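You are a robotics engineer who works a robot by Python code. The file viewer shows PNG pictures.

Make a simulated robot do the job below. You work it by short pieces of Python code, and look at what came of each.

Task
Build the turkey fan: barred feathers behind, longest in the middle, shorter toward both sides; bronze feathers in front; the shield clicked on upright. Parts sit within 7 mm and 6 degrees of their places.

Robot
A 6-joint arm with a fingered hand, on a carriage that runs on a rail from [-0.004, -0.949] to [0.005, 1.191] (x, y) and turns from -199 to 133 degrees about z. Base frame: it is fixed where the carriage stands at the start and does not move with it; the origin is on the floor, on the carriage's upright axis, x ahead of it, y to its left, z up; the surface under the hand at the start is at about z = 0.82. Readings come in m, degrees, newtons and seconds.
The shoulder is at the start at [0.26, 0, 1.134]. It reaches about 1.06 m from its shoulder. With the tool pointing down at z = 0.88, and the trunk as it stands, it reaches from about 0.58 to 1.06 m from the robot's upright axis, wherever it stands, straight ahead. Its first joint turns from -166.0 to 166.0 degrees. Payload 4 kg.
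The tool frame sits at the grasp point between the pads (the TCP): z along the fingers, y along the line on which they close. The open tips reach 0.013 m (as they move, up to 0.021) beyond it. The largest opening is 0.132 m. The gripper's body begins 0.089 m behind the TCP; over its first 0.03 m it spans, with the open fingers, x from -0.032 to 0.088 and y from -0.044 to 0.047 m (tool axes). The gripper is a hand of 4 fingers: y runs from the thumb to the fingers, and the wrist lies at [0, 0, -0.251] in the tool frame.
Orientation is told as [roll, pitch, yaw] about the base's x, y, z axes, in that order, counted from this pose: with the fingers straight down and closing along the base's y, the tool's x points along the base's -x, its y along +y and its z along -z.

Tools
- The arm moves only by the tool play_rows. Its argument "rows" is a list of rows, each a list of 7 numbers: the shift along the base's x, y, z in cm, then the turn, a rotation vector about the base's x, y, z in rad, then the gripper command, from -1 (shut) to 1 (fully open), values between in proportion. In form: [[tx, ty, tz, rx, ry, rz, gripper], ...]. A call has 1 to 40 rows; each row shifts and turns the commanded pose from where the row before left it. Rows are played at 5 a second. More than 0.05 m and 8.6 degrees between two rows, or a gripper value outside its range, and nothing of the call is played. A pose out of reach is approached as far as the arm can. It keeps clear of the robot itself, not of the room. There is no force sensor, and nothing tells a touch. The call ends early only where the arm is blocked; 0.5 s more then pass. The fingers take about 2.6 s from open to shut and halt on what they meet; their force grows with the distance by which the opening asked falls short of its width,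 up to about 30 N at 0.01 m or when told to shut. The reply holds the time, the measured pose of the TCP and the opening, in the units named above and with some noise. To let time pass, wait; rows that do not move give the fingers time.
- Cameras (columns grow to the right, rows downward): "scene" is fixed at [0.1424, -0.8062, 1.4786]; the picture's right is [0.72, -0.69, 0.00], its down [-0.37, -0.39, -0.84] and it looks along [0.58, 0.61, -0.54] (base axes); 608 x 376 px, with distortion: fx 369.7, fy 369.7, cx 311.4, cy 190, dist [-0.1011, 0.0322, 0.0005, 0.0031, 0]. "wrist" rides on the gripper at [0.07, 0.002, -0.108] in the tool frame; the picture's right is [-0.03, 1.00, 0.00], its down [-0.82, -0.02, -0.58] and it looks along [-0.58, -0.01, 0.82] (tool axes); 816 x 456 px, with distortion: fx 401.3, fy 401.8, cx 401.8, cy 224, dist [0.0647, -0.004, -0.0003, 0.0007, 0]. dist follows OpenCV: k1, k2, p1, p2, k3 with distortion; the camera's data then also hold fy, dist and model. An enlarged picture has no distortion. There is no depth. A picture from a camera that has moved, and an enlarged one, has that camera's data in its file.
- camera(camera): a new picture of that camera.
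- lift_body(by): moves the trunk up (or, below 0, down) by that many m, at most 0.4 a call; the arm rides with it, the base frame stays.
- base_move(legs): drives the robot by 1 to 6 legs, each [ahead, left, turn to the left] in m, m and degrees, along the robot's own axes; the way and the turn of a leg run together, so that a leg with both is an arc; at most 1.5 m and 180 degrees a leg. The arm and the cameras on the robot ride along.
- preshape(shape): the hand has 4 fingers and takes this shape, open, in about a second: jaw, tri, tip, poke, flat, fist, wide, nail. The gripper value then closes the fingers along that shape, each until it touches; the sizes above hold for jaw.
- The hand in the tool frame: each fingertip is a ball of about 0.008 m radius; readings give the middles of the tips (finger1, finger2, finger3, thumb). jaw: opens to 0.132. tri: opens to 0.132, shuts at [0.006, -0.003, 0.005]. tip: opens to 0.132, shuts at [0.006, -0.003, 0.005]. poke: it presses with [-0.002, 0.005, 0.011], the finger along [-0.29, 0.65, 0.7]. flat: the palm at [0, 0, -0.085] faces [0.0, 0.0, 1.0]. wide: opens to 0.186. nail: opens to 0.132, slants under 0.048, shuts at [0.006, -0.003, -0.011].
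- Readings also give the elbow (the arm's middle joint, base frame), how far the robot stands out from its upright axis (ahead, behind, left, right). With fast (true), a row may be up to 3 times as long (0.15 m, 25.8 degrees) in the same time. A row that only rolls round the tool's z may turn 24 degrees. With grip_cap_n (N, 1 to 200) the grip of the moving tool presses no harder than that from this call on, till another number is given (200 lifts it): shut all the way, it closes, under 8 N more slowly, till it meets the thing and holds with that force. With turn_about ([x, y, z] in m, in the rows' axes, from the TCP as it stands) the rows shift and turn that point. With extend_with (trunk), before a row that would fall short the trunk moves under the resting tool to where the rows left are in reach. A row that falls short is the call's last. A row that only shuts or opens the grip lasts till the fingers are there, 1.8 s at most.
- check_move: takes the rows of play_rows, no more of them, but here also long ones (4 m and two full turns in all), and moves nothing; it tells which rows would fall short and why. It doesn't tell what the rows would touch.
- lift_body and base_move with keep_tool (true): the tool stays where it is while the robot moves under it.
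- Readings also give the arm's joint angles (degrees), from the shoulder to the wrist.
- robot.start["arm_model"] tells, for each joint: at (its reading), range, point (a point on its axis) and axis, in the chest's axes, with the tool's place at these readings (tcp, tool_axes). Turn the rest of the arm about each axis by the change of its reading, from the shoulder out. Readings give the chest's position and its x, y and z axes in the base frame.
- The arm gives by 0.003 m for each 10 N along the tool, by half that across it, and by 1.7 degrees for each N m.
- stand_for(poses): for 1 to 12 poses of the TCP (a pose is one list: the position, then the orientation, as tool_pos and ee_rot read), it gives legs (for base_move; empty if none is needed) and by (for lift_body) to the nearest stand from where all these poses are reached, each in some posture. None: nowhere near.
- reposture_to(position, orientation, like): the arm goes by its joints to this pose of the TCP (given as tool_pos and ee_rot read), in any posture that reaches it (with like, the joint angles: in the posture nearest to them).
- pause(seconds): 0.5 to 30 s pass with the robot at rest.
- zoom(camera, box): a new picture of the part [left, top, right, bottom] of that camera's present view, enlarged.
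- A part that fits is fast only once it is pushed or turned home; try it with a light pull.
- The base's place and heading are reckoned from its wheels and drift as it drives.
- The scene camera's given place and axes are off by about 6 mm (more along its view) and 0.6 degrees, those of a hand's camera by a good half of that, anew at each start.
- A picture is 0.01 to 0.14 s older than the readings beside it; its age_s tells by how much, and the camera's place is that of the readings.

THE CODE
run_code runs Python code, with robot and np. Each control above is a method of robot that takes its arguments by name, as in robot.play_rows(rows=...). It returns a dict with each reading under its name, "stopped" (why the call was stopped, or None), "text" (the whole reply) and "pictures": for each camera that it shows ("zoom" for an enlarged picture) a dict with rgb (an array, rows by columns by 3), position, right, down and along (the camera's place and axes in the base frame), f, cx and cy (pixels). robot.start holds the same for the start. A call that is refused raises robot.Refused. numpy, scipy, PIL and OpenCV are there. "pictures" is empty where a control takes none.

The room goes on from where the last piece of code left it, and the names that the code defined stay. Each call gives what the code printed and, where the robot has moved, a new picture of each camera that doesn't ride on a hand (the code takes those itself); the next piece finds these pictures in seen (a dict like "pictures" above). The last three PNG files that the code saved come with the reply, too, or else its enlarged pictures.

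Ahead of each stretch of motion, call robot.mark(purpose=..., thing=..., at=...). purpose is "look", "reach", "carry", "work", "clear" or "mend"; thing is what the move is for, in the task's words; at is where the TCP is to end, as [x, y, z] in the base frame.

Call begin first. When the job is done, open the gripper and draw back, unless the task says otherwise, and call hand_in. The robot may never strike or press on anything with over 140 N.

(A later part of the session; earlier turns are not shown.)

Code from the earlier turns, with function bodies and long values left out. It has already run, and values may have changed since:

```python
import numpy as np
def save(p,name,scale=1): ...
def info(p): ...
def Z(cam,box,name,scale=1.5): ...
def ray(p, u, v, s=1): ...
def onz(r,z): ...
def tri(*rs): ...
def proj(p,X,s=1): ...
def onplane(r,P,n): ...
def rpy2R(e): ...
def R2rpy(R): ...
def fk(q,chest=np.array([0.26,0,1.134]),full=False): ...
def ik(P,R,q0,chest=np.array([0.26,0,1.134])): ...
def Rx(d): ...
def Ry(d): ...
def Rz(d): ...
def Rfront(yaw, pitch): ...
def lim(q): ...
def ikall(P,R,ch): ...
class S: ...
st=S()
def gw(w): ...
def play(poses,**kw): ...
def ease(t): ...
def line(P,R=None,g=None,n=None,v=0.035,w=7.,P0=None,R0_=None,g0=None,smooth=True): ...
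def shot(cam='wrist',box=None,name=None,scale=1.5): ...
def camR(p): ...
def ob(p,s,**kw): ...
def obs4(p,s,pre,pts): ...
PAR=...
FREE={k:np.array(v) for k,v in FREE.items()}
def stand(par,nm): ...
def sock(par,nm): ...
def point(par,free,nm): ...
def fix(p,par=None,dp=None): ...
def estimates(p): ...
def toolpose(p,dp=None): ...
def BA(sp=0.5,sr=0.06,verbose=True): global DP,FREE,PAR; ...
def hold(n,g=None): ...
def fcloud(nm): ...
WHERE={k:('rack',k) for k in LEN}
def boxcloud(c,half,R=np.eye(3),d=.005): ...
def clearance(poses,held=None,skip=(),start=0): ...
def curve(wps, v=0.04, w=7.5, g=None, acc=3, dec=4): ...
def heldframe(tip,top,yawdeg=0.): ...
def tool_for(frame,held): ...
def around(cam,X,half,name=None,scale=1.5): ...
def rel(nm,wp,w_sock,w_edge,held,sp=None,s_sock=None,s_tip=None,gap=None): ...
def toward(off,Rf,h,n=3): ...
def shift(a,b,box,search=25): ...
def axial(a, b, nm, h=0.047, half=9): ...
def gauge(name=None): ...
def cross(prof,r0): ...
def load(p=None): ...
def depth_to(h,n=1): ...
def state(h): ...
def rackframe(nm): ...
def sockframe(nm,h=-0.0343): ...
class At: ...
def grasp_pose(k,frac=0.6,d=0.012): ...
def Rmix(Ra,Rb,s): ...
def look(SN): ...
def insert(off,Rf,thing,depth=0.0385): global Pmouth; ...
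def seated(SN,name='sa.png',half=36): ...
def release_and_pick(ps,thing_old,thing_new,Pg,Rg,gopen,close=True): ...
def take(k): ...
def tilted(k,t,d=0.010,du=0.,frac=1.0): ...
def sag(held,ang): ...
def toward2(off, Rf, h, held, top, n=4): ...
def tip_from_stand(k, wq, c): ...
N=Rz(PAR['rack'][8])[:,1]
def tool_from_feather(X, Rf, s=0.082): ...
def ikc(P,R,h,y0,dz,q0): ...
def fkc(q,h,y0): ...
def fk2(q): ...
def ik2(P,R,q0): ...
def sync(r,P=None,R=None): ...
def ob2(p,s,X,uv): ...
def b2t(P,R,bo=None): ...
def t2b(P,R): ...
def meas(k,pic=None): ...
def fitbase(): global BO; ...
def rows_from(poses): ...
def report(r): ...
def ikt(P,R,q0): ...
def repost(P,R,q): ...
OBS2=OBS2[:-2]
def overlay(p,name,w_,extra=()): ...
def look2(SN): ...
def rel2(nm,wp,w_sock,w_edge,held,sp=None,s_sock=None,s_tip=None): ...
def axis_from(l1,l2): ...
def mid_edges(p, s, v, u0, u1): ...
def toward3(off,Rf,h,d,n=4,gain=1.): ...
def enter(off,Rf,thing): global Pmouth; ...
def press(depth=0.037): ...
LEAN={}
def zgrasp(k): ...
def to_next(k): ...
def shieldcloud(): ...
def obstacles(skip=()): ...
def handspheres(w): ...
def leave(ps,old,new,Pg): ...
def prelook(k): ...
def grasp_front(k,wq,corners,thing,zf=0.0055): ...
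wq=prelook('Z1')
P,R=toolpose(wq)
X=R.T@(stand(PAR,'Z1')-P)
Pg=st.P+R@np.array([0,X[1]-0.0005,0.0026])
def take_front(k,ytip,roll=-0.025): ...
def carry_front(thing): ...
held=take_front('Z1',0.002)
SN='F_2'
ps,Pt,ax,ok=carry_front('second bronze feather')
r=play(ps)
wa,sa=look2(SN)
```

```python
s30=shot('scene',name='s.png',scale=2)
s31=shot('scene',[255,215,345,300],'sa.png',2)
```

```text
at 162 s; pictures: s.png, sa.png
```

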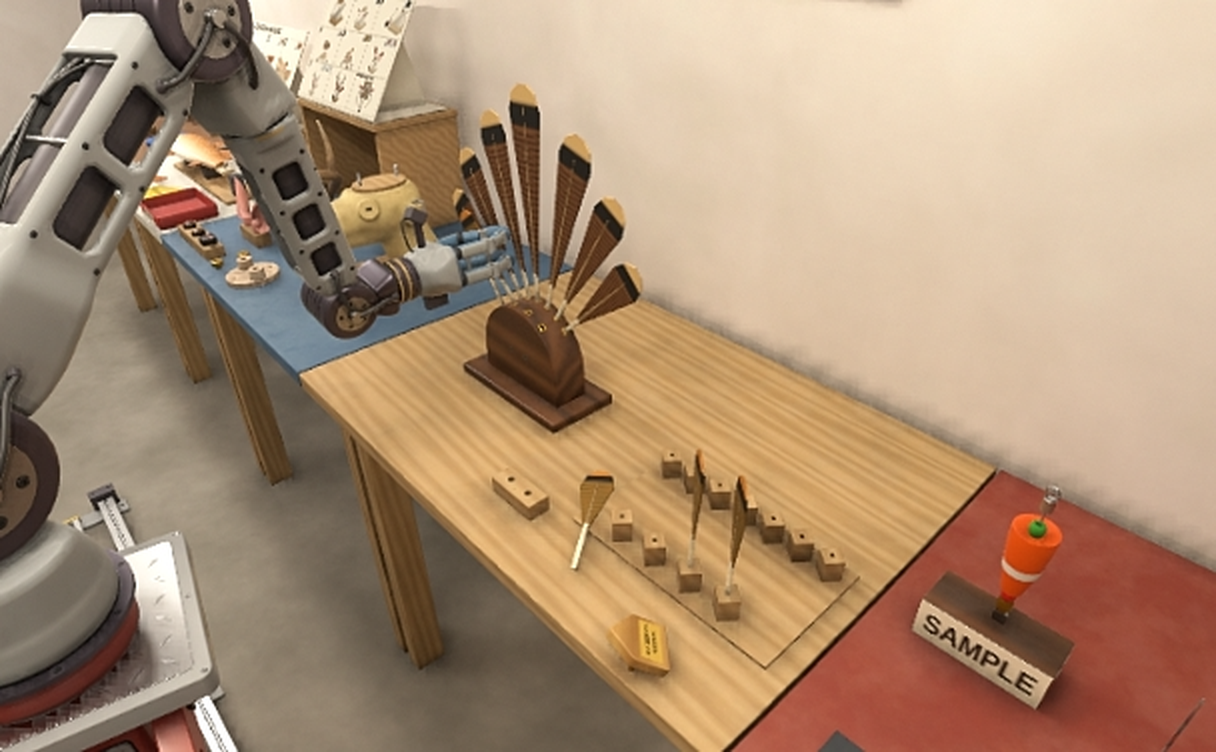

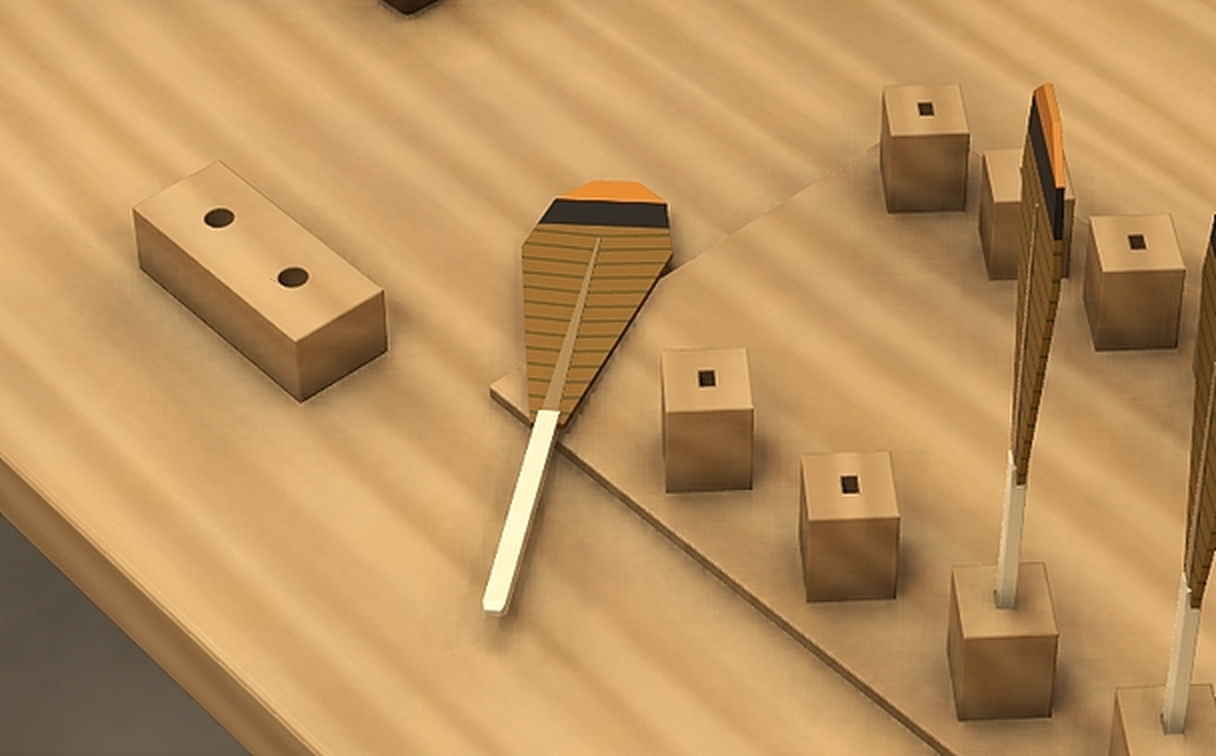

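```python
for nm,c_,z in [('tip',(493,612),0.828),('foot',(547,417),0.829),('top',(612,181),0.828),('wL',(522,246),0.828),('wR',(672,258),0.828)]: print(nm,onz(ray(fix(s31),*c_,2),z))
print('plate corner',onz(ray(fix(s31),490,387,2),0.8262),'bottom',onz(ray(fix(s31),490,398,2),0.8222))
WHERE['Z1']=('hand',None)
robot.mark(purpose='mend',thing='bronze feathers',at=[0.65,0.0,1.04])
Ra=st.R.copy();Rg=zgrasp('Z2')[1]
ps=curve([(st.P+[-0.04,-0.003,-0.002],Ra),([0.65,-0.03,1.035],Rmix(Ra,Rg,0.15))],v=0.035,g=gw(0.02))
clearance(ps)
r=play(ps)
r=robot.preshape(shape='nail');print(r['text']);st.g=1.0;sync(r,st.P,st.R)
wn=shot(name='w.png');sn=around('scene',st.P+[-0.04,0,0],55,'sa.png',2)
```

```text
tip [ 0.5231 -0.335   0.828 ]
foot [ 0.5807 -0.2907  0.829 ]
top [ 0.6641 -0.2257  0.828 ]
wL [ 0.6239 -0.2297  0.828 ]
wR [ 0.6531 -0.2646  0.828 ]
plate corner [ 0.5787 -0.2681  0.8262] bottom [ 0.5784 -0.2682  0.8222]
7 rows; [(('hand', 'B0'), 25, 0), (('hand', 'Z0'), 26, 0), (('hand', 'B2'), 28, 0)]
t 163.8 stopped None cmd [ 0.65  -0.03   1.035] err mm [-1.3  0.9  0.7] deg [0.05 0.07 0.19] w 0.0213 q [55.9, 44.7, 0.0, 132.0, 30.0, -87.7, 80.3]
time: 164.7
tool_pos: [0.6482, -0.0287, 1.0374]
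ee_rot: [93.6, 81.8, -92.3]
width: 0.1233
shape: nail
fingertips: [[0.0174, 0.0731, 0.0058], [-0.0179, 0.0737, 0.0062], [-0.018, -0.0717, 0.0055], [0.0193, -0.0732, 0.0062]]
joint angles: [55.9, 44.7, 0.0, 132.0, 30.0, -87.6, 80.3]
elbow: [0.3419, -0.0277, 1.4077]
trunk travel left (down, up): [-0.45, 0.178]
robot x, y, heading: [-0.0003, -0.4168, 79.9]
stands out: [1.834, 0.772, 0.442, 0.593]
chest position: [0.0435, -0.1614, 1.1345]
chest axes: [[0.1745, 0.9847, 0.0], [-0.9847, 0.1745, 0.0], [0.0, 0.0, 1.0]]
t 164.7 stopped None cmd [ 0.65  -0.03   1.035] err mm [-1.3  1.   0.4] deg [0.03 0.15 0.21] w 0.1233 q [55.9, 44.7, 0.0, 132.0, 30.0, -87.6, 80.3]
at 165 s; pictures: scene, w.png, sa.png
```

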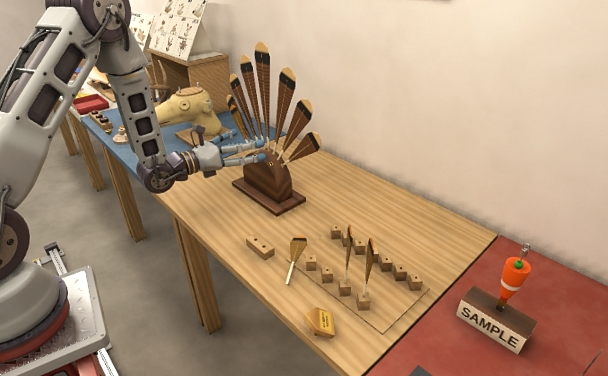

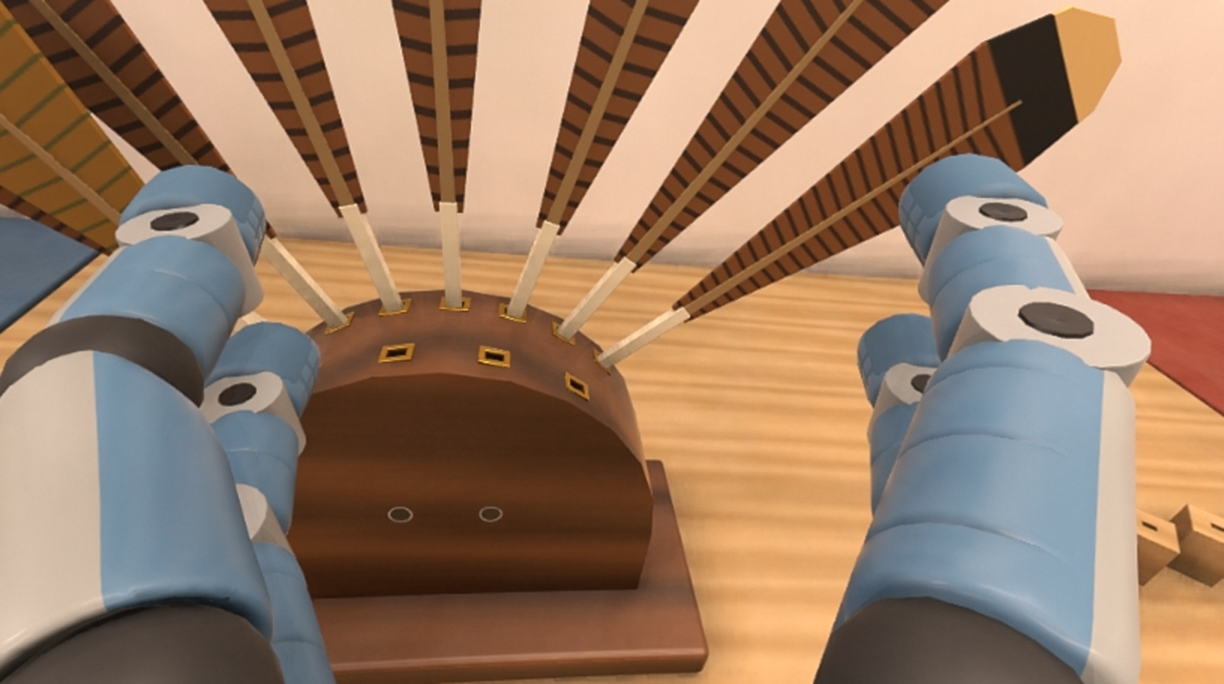

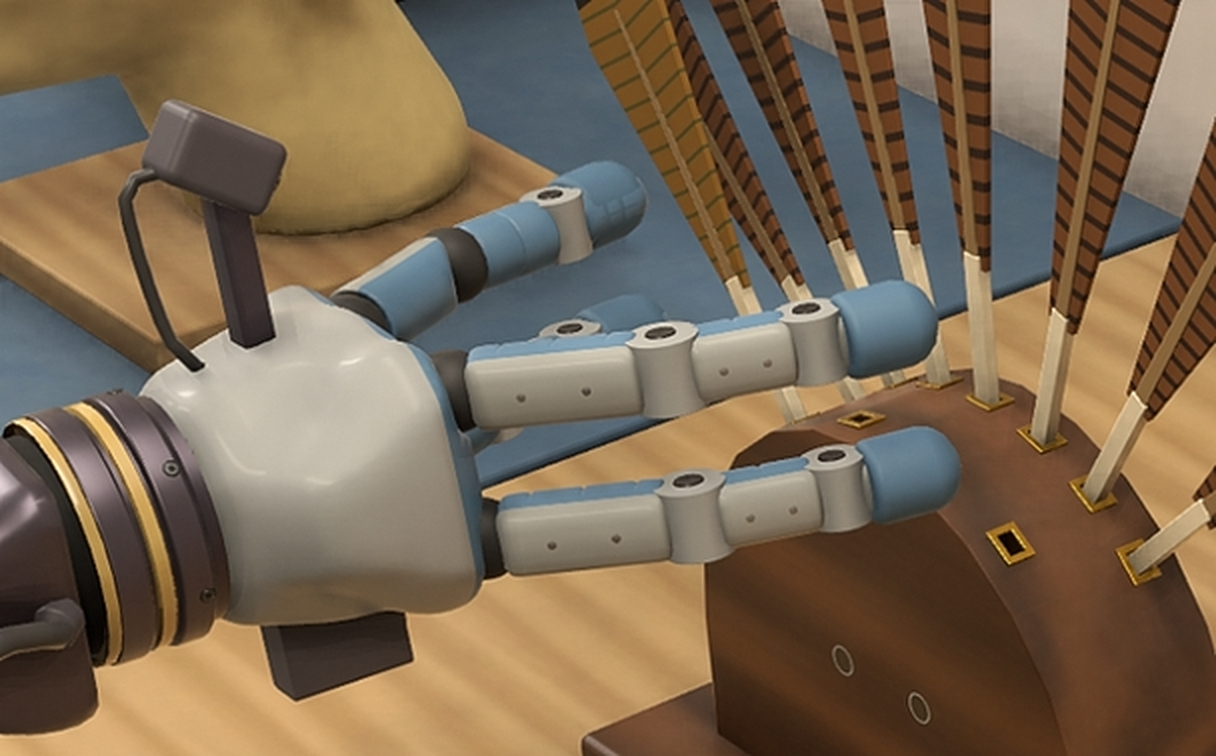

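```python
wh=shot('wrist',[230,305,366,381],'wh.png')
Pg,Rg=zgrasp('Z2');Ra=st.R.copy()
Ppre=Pg-Rg[:,2]*0.035
ps=curve([([0.60,-0.22,0.975],Rmix(Ra,Rg,0.5)),(Pg-Rg[:,2]*0.066+[0,0.012,0.015],Rmix(Ra,Rg,0.96)),(Ppre,Rg)],v=0.04,g=lambda s:1+(gw(0.018)-1)*min(1,s/0.75))
clearance(ps)
robot.mark(purpose='reach',thing='third bronze feather',at=Pg.tolist())
r=play(ps);print(r['fingertips'])
wn=shot(name='w.png');sn=around('scene',st.P+[-0.0,0.0,0],45,'sa.png',2)
```

```text
15 rows; [(('hand', 'Z2'), 27, 14), (('hand', 'stands'), 28, 14), (('hand', 'table'), 29, 14), (('hand', 'shield'), 36, 14)]
t 168.1 stopped None cmd [ 0.5736 -0.4158  0.9102] err mm [0.4 1.  0.2] deg [-0.09 -0.02  0.15] w 0.0177 q [95.1, 63.7, 0.0, 129.7, 25.6, -102.2, 95.7]
[[0.0179, 0.0156, -0.0113], [-0.0177, 0.0155, -0.0112], [-0.0179, -0.0157, -0.0113], [0.0177, -0.0172, -0.0109]]
at 168 s; pictures: scene, wh.png, w.png, sa.png
```

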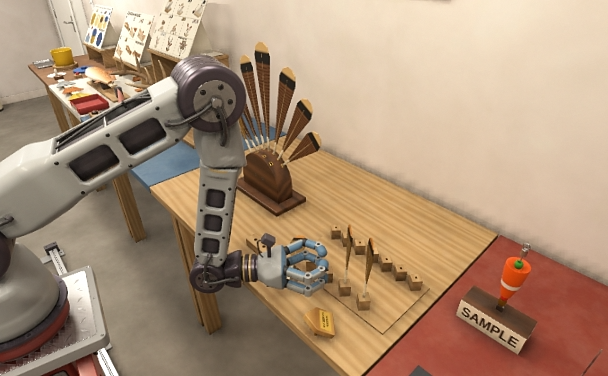

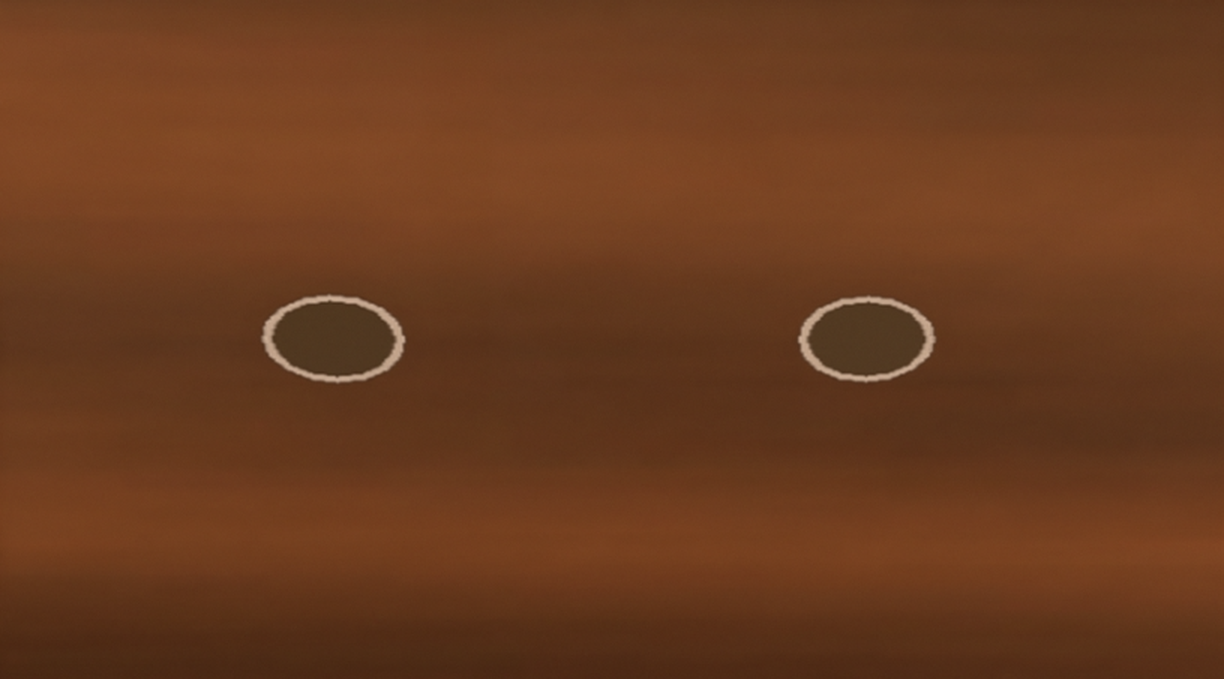

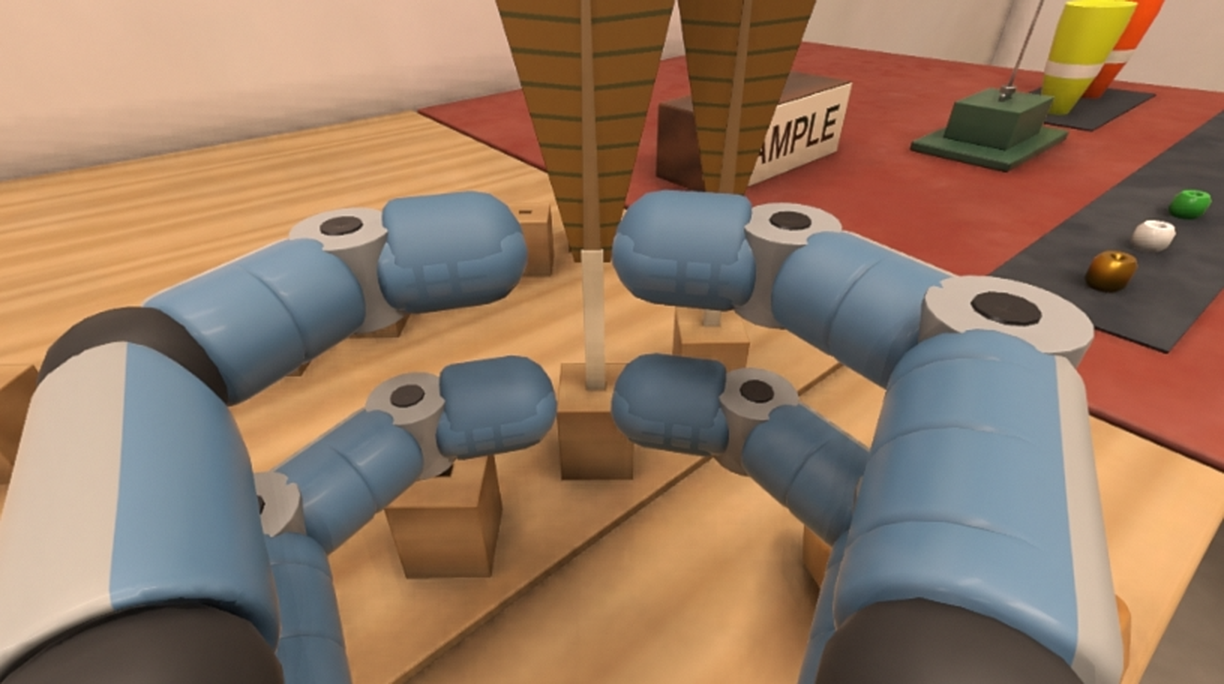

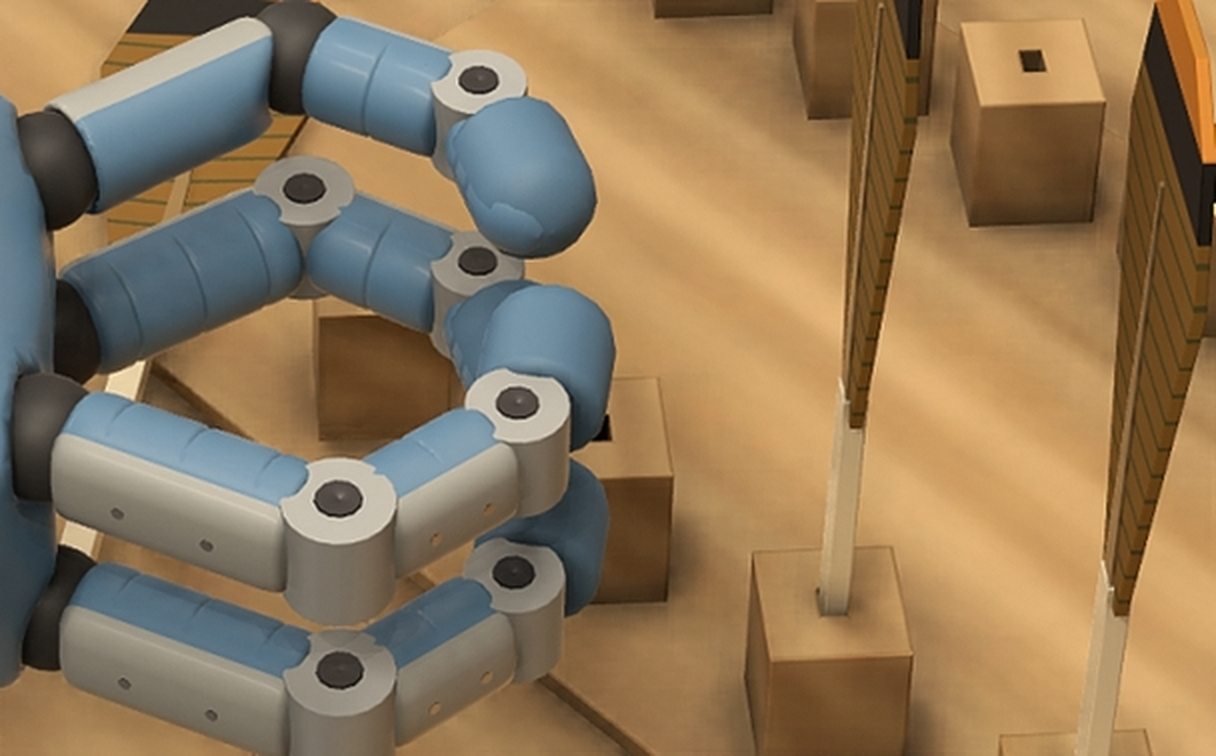

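```python
for i,q in enumerate([(866.5,339),(333.5,339)]): ob2(wh,1.5,point(PAR,FREE,f'H_{i}'),q)
print('holes pred',proj(fix(wh),[point(PAR,FREE,f'H_{i}') for i in (0,1)],1.5))
OBS2=OBS2[:-2]
wq=prelook('Z2')
```

```text
holes pred [[867.0137 332.2686]
 [334.9349 332.5984]]
[[468.0, 542.0], [485.0, 365.0], [744.0, 363.0], [754.0, 540.0]]
at 168 s; pictures: wa.png
```

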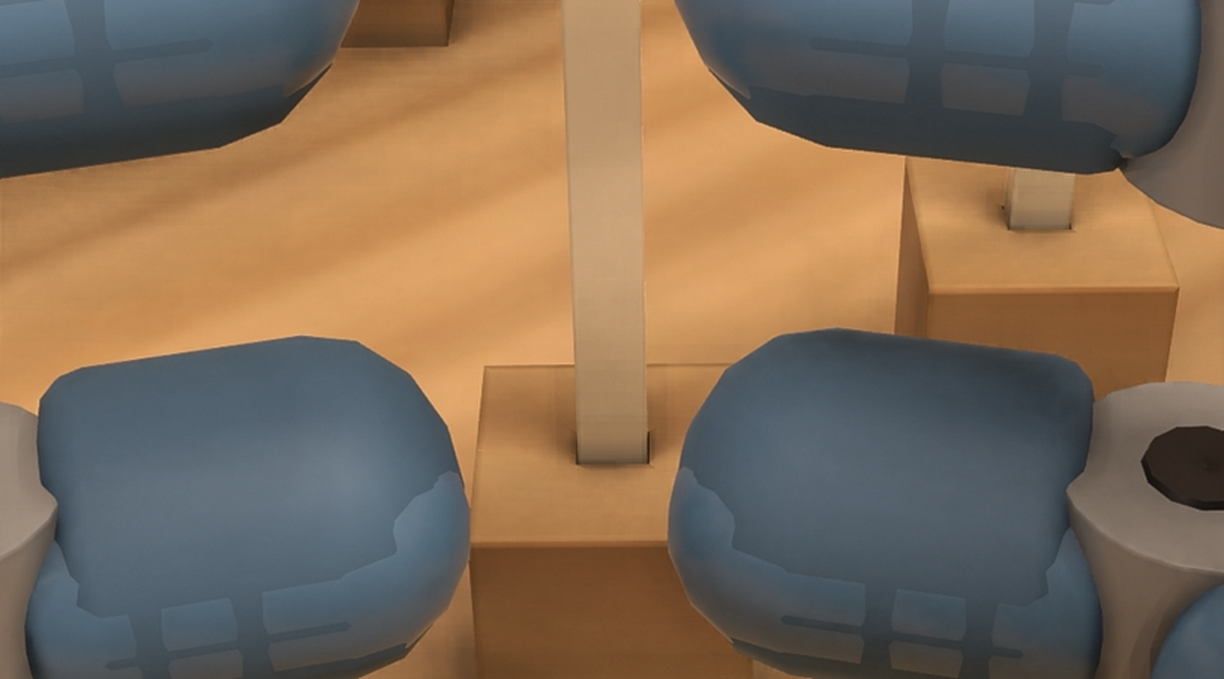

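```python
ob2(wq,1.5,point(PAR,FREE,'Z2_1'),(484,367));ob2(wq,1.5,point(PAR,FREE,'Z3_0'),(929,293));ob2(wq,1.5,point(PAR,FREE,'Z3_3'),(1179,287))
fitbase()
P,R=toolpose(wq);X=R.T@(stand(PAR,'Z2')+N*LEAN['Z2']*0.068-P);print('quill in tool',X*1e3)
Pg=st.P+R@np.array([X[0]+0.054,X[1]+0.0,X[2]+0.006]);print(Pg)
ps=line(Pg,n=6);ps=[(p,R_,gw(0.034)) for p,R_,g in ps]
r=play(ps);print(r['fingertips'])
P,R=meas(len(st.log));print('quill in tool now',R.T@(stand(PAR,'Z2')+N*LEAN['Z2']*0.068-P)*1e3)
r=play(hold(5,-1.),grip_cap_n=8);print(r['fingertips'])
wg=shot('wrist',[290,90,490,330],'w.png',1.5)
sq=around('scene',stand(PAR,'Z2')+[-0.005,0.005,0.05],36,'sa.png',2)
```

```text
base offset [ 0.7435 -0.0067 -1.4377  0.0061] rms 0.6138954821469556 {65: array([ 0.34, -0.36, -0.17,  0.  , -0.  , -0.01]), 70: array([ 0.22, -0.17,  0.03, -0.  , -0.  ,  0.01])}
quill in tool [-54.2459   1.1403  39.8822]
[ 0.6081 -0.4463  0.91  ]
t 169.7 stopped None cmd [ 0.6081 -0.4463  0.91  ] err mm [-0.4 -0.3  0.4] deg [-0.06  0.05  0.15] w 0.0321 q [98.3, 63.2, 0.0, 123.7, 21.9, -96.4, 92.5]
[[0.0181, 0.0246, -0.0106], [-0.018, 0.0253, -0.0104], [-0.0175, -0.0243, -0.0112], [0.0188, -0.0256, -0.0112]]
quill in tool now [-54.1391  -1.5508  -5.9275]
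t 171.7 stopped None cmd [ 0.6081 -0.4463  0.91  ] err mm [-0.4 -0.2  0.4] deg [-0.08  0.06  0.15] w 0.0112 q [98.3, 63.2, 0.0, 123.7, 21.9, -96.4, 92.5]
[[0.0179, 0.0169, -0.0113], [-0.0187, 0.0081, -0.011], [-0.0182, -0.0089, -0.0113], [0.018, -0.0165, -0.0112]]
at 172 s; pictures: scene, w.png, sa.png
```

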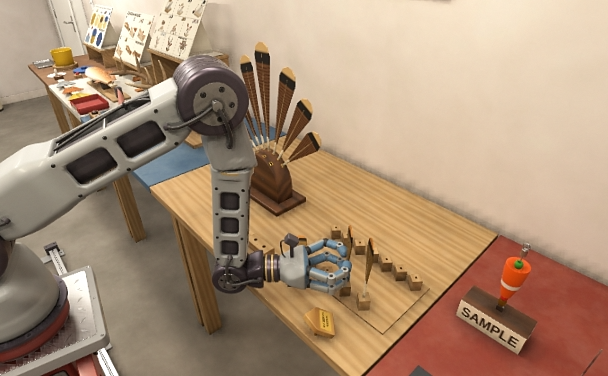

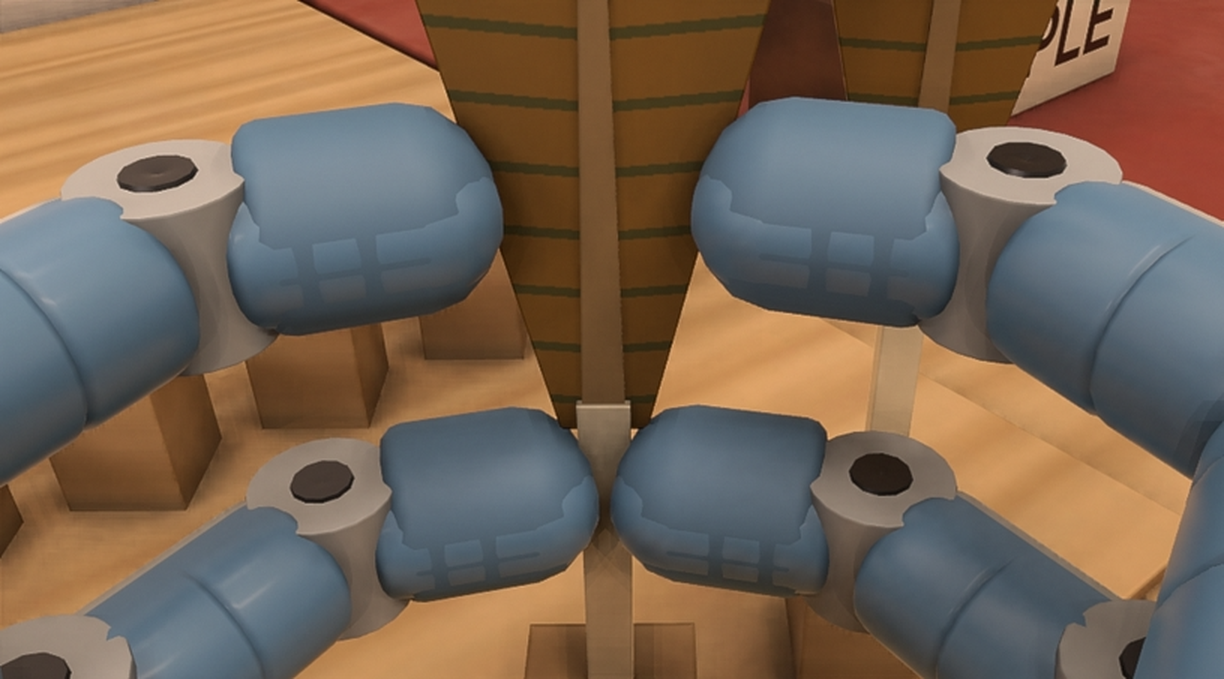

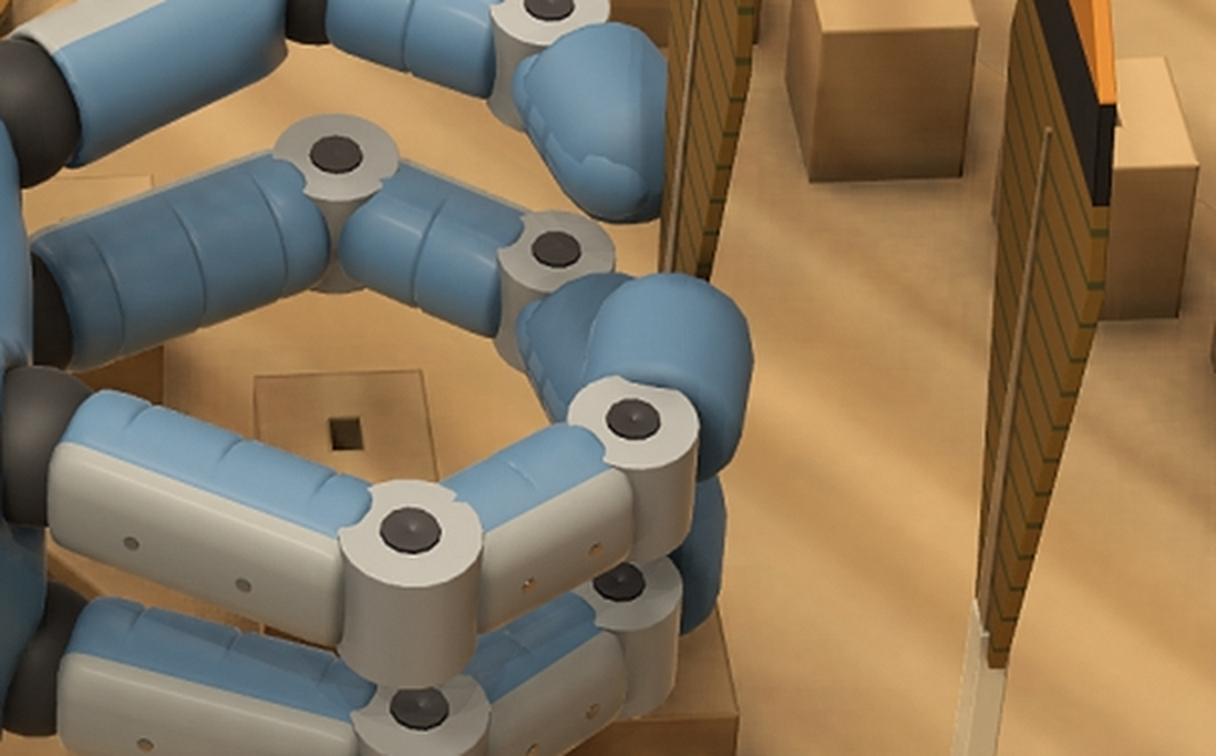

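```python
SN='F_2'
robot.mark(purpose='carry',thing='third bronze feather',at=tool_from_feather(*sockframe(SN))[0].tolist())
r=play(line(st.P+[0,0,0.021],n=4));print(r['fingertips'])
wg2=shot('wrist',[290,90,490,330],'w.png',1.5)
print('foot',shift(wg,wg2,(375,255,430,295)),'vane',shift(wg,wg2,(340,20,460,100)))
```

```text
t 172.8 stopped None cmd [ 0.6081 -0.4463  0.931 ] err mm [0.5 0.2 0.2] deg [-0.05  0.16  0.21] w 0.0115 q [98.2, 60.1, 0.0, 125.4, 21.9, -95.0, 91.9]
[[0.0179, 0.0169, -0.0113], [-0.0187, 0.0081, -0.011], [-0.0182, -0.0089, -0.0113], [0.018, -0.0165, -0.0112]]
foot (array([1.2921, 0.6516], dtype=float32), 0.9635962843894958) vane (array([-0.9507,  0.3278], dtype=float32), 0.9779065847396851)
at 173 s; pictures: scene, w.png
```

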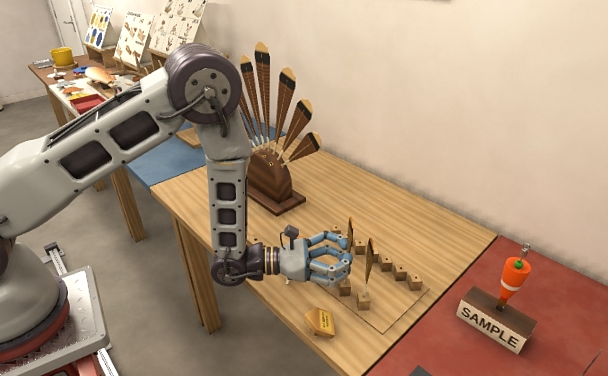

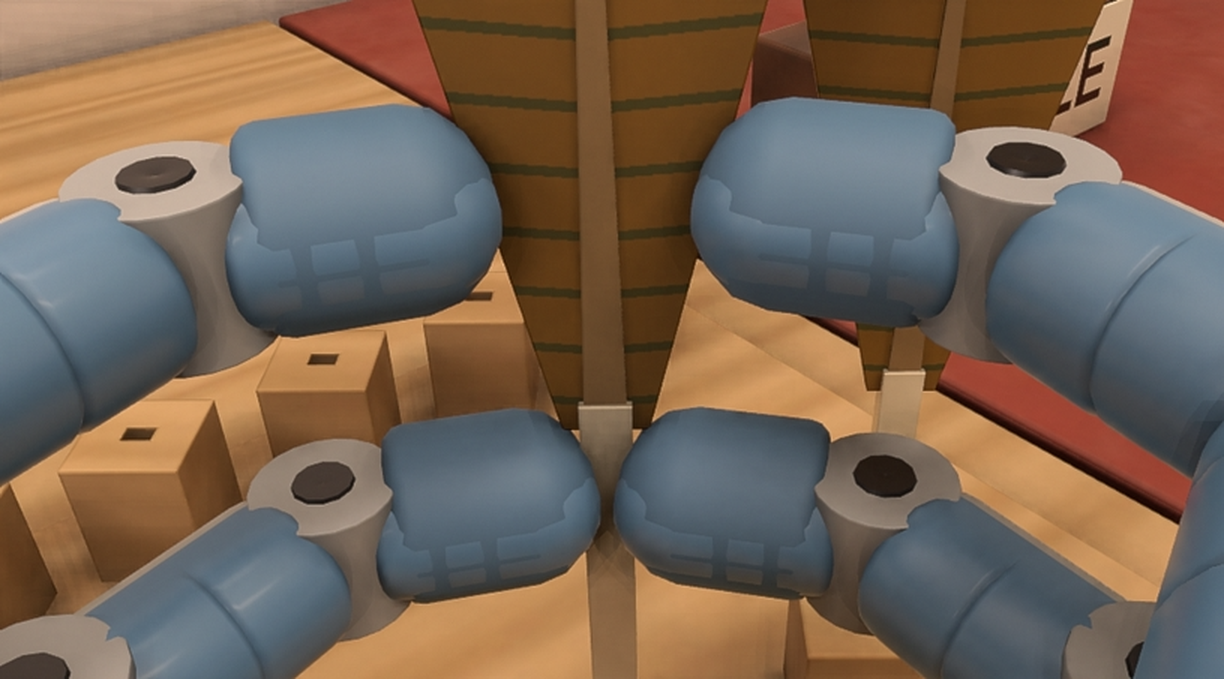

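```python
_hs_jaw=handspheres
def hs_nail(w):
    if w>0.05: return _hs_jaw(w)
    S_=[];yc=w/2+.008
    ch=np.array([[yc,-.011],[yc+.017,-.016],[.040+w*.25,-.042],[.026,-.087]])
    for sx in (-1,1):
        for sy in (-1,1):
            for i in range(3):
                for s in np.linspace(0,1,6):
                    y,z=ch[i]*(1-s)+ch[i+1]*s;S_.append([sx*.018,sy*y,z,[.0085,.008,.010][i]])
    return np.vstack([S_,_hs_jaw(w)[72:]])
handspheres=hs_nail
def held_nail(k,roll=-0.015,ytip=0.0008,xt=-0.0832):
    WHERE[k]=('hand',None)
    s=np.array([1,roll,0.004]);s/=np.linalg.norm(s);n=np.array([0,0,-1.]);n-=s*(n@s);n/=np.linalg.norm(n)
    return (k,np.array([xt,ytip,-0.0065]),np.stack([np.cross(n,s),n,s],1))
def carry_front(lift=0.044,v=0.03):
    Pt,Rt=tool_for(sockframe(SN,0.008),held);ax=sockframe(SN)[1][:,2];print(Pt)
    P0=st.P.copy();Ra=st.R.copy();Pe=Pt+[-0.04,-0.01,0.01]
    def at(s,x,z): return np.array([x,P0[1]+(Pe[1]-P0[1])*s,z])
    ps=curve([(P0+[0,0,lift],Ra),(at(0.22,0.632,0.995),Rmix(Ra,Rt,0.22)),(at(0.62,0.668,Pe[2]-0.018),Rmix(Ra,Rt,0.62)),(Pe,Rmix(Ra,Rt,0.98)),(Pt,Rt)],v=v,acc=4)
    clearance(ps,held,start=2);Q=np.array([ikt(p,R_,st.last['joint angles'])[0] for p,R_,g in ps]);print(Q.min(0),Q.max(0))
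    chk=robot.check_move(rows=rows_from(ps))['text'];print(chk[:200])
    return ps,Pt,ax,chk.startswith('every row')
held=held_nail('Z2')
ps,Pt,ax,ok=carry_front(lift=0.024)
if ok:
    r=play(ps);print(r['fingertips'])
    w23=shot(name='w.png',scale=1)
    wa,sa=look2(SN)
    print('pred sock',proj(fix(wa),sock(PAR,SN)[0],1.5),proj(fix(sa),sock(PAR,SN)[0],2))
```

```text
[0.7254 0.0427 1.0579]
24 rows; [(('held', 'mount'), 9, 23), (('held', 'stands'), 12, 2), (('hand', 'Z0'), 19, 23), (('hand', 'B0'), 28, 23), (('hand', 'B2'), 31, 23), (('held', 'Z0'), 31, 23), (('held', 'B0'), 32, 23), (('held', 'B2'), 33, 23), (('hand', 'Z3'), 34, 2), (('held', 'Z3'), 36, 2), (('hand', 'B1'), 38, 23)]
[ 53.2  41.3   0.  118.   22.1 -94.8  72.4] [ 98.1  59.7   0.  133.3  28.7 -74.9  92. ]
every row is in reach
fingertips at the last pose, as now bent (base frame): [[0.714, 0.029, 1.08], [0.714, 0.032, 1.043], [0.714, 0.049, 1.04], [0.714, 0.063, 1.074]]
t 177.9 stopped None cmd [0.7254 0.0427 1.0579] err mm [-1.3 -1.1  1.1] deg [0.27 0.   0.13] w 0.011 q [54.6, 44.7, 0.0, 118.4, 26.3, -75.0, 72.8]
[[0.0178, 0.0162, -0.0098], [-0.0187, 0.0081, -0.011], [-0.0182, -0.0089, -0.0113], [0.018, -0.0165, -0.0112]]
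pred sock [[615.7231 381.5174]] [[616.5018 372.6162]]
at 178 s; pictures: scene, w.png, wa.png, sa.png
```

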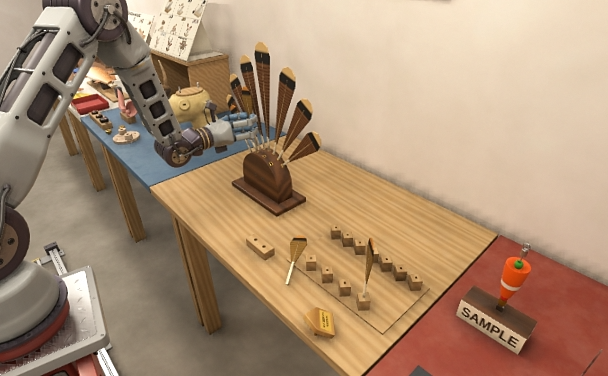

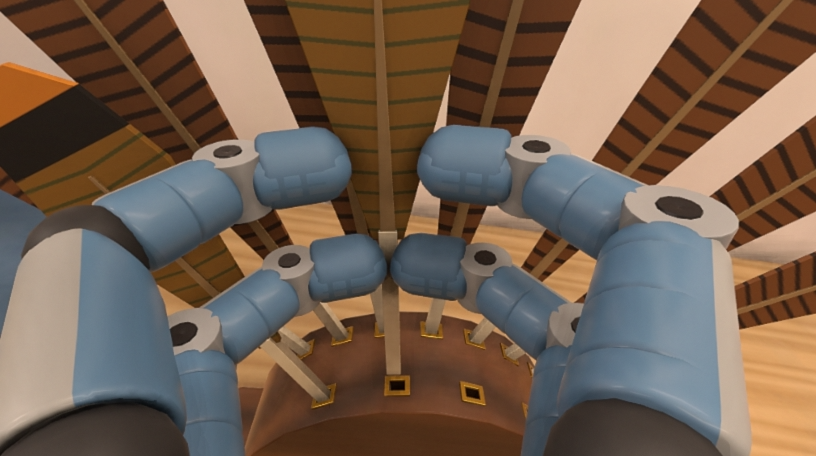

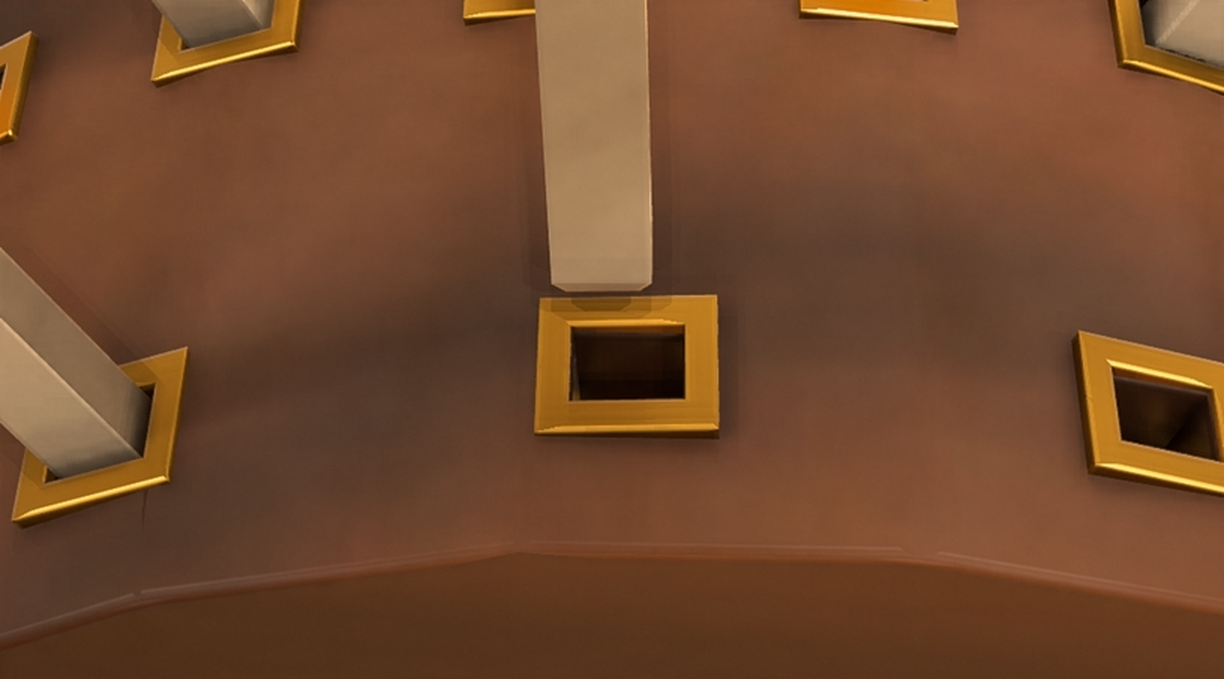

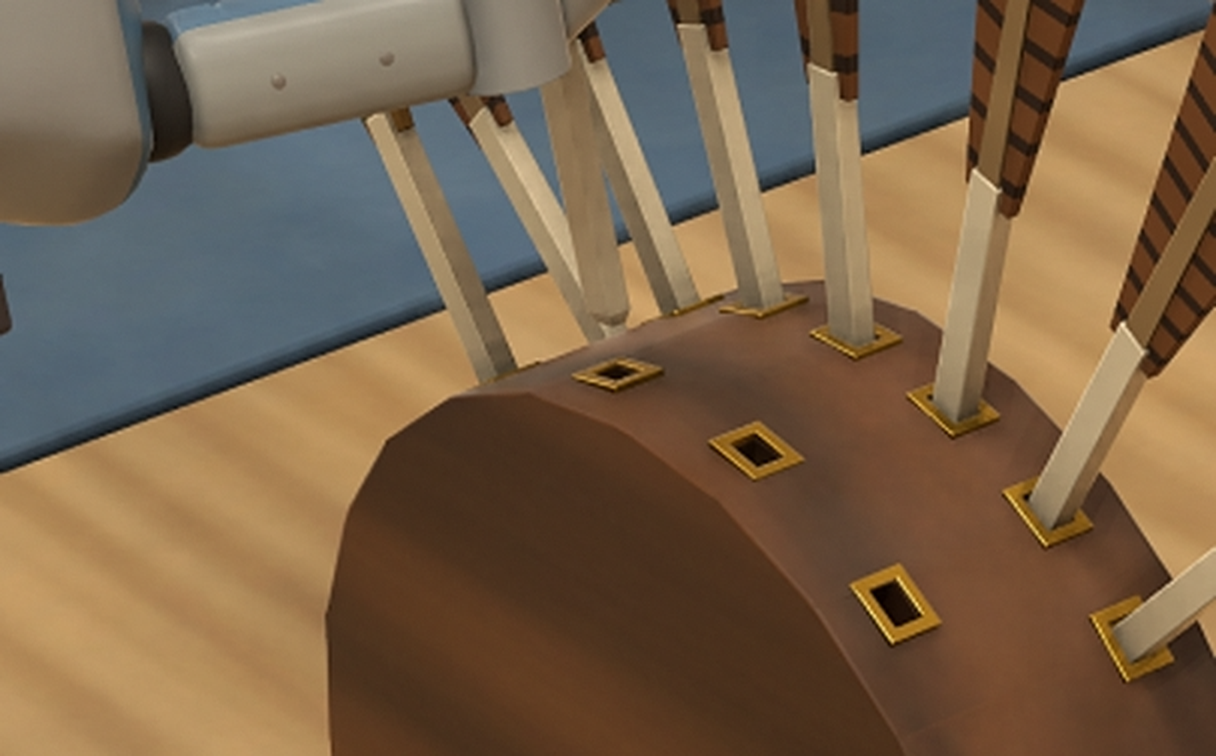

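```python
ob2(wa,1.5,sock(PAR,'F_2')[0],(627.5,363));fitbase()
off,Rf=rel2(SN,wa,(627.5,363),(601.5,283),held,sa,(618,373),(612,318))
d=axis_from((w23,1,(379,0),(393.7,372)),(sa,2,(568,85),(610,312)))
P,R=meas(len(st.log));print('axis in tool',R.T@d,'in socket frame',Rf.T@d)
ps=toward3(off,Rf,0.003,d)
```

```text
base offset [ 0.4574 -0.3636 -1.445   0.0536] rms 0.6413009505295398 {70: array([ 0.22, -0.24,  0.07, -0.  , -0.  ,  0.  ]), 74: array([-0.56,  0.42, -0.43,  0.01,  0.01, -0.  ])}
sock vs model [-0.03 -0.04 -0.  ] gap kin 8.6 offset u,n,s [ 1.13 -0.65  8.56]
gap scene 7.9 resid px [-2.1  1.9] offset [ 1.18 -1.12  7.86]
tip in tool [-83.9413  -0.5615  -3.0781]
plane angle 54.8
axis in tool [1.     0.0018 0.003 ] in socket frame [-0.0215  0.0015  0.9998]
turn deg [0.08 1.23 0.  ]
at 178 s; pictures: none, as the robot has not moved
```

```python
wg3=shot('wrist',[290,90,490,330]);print('since the lift: foot',shift(wg2,wg3,(375,255,430,295)),'vane',shift(wg2,wg3,(340,20,460,100)))
r=play(ps)
wa,sa=look2(SN)
```

```text
since the lift: foot (array([ 0.3401, -3.902 ], dtype=float32), 0.9365630149841309) vane (array([-0.7684,  0.5583], dtype=float32), 0.9646029472351074)
t 178.9 stopped None cmd [0.724  0.0427 1.053 ] err mm [-0.1 -0.8 -0.1] deg [ 0.06 -0.05  0.11] w 0.011 q [54.6, 45.5, 0.0, 118.2, 26.3, -75.5, 71.6]
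at 179 s; pictures: scene, wa.png, sa.png
```

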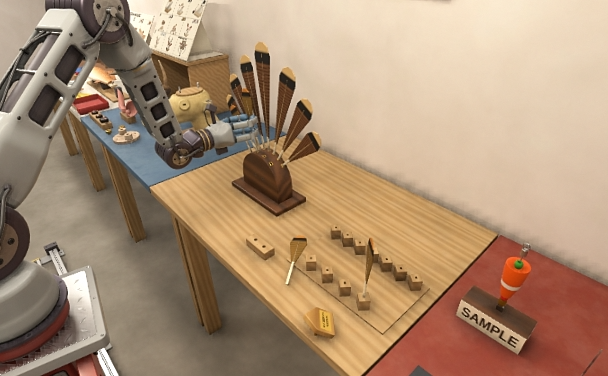

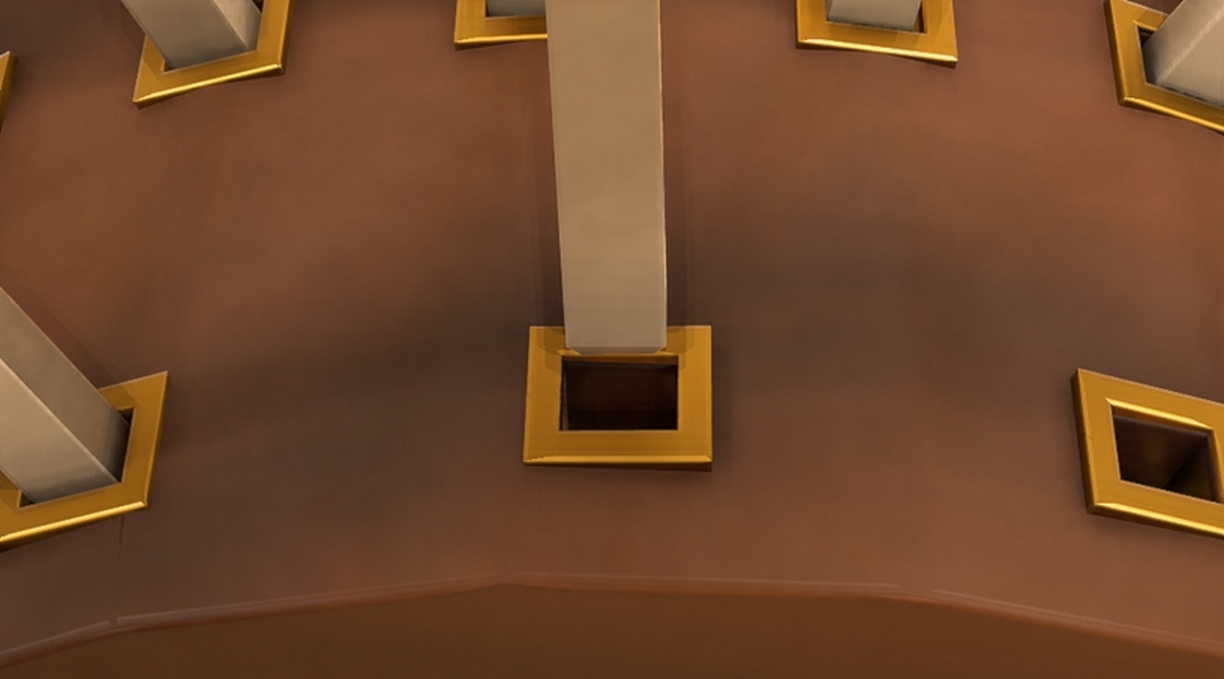

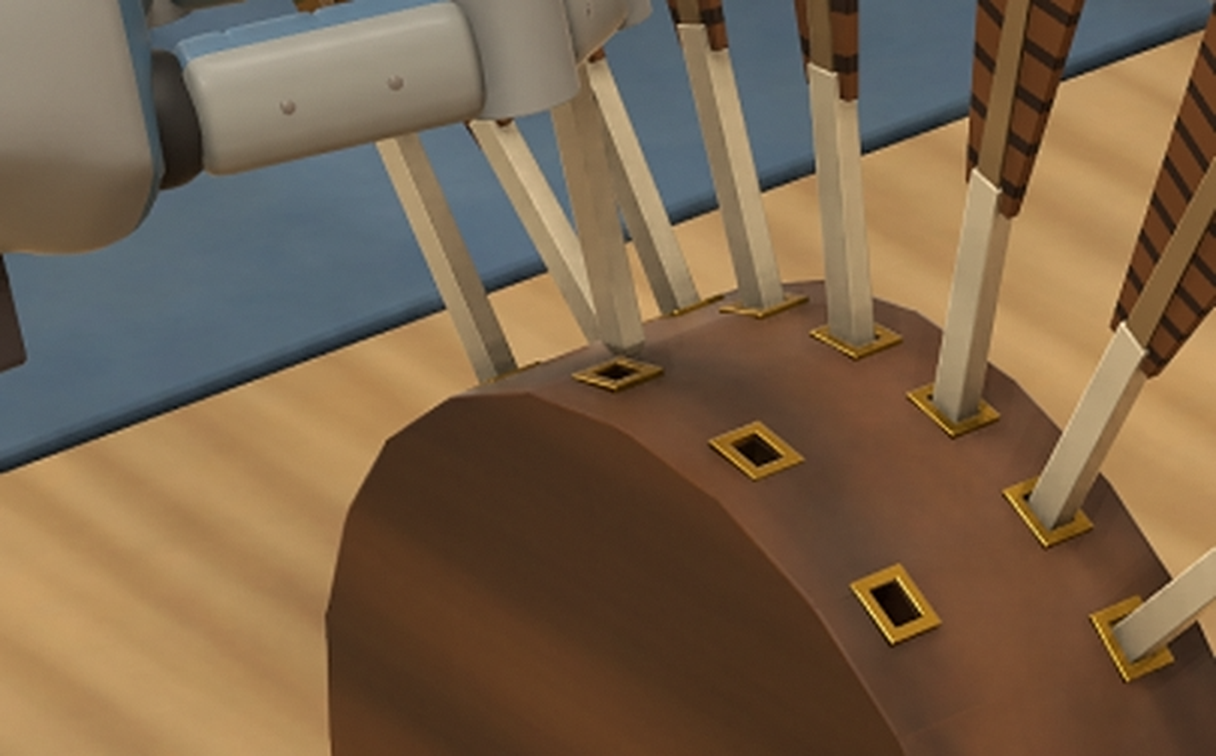

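```python
import inspect
off,Rf=rel2(SN,wa,(619.5,393),(616,347),held,sa,(618,373),(624,350))
print(off,Rf)
```

```text
sock vs model [-0.42  0.66  0.  ] gap kin 2.9 offset u,n,s [ 0.12 -1.95  2.95]
gap scene 3.0 resid px [-0.  -0.2] offset [ 0.12 -1.89  3.05]
tip in tool [-83.1037  -0.5534  -3.6834]
[ 0.0001 -0.0019  0.003 ] [[ 0.0026 -1.      0.0005]
 [ 0.9819  0.0027  0.1896]
 [-0.1896 -0.      0.9819]]
at 179 s; pictures: none, as the robot has not moved
```

```python
r=enter(off,Rf,'third bronze feather');print(r['text'][:400])
wa,sa=look2(SN)
```

```text
t 179.8 stopped None cmd [0.7221 0.0412 1.0461] err mm [ 0.2 -0.2  0.5] deg [ 0.08 -0.02  0.1 ] w 0.0109 q [54.6, 46.2, 0.0, 118.3, 26.2, -76.2, 72.0]
time: 179.8
tool_pos: [0.722, 0.0408, 1.0475]
ee_rot: [90.7, 78.8, -89.3]
width: 0.0109
shape: nail
fingertips: [[0.0178, 0.0162, -0.0098], [-0.0187, 0.0081, -0.011], [-0.0182, -0.0089, -0.0113], [0.018, -0.0165, -0.0112]]
joint angles: [54.6, 46.2, 0.0, 118.3, 26.2, -76.2, 72.0]
elbow: [0.3431, -0.0185, 1.4011]
joints allow a turn about the tool's z of: [100.0, -240.0]
trunk travel left (down, up
at 180 s; pictures: scene, wa.png, sa.png
```

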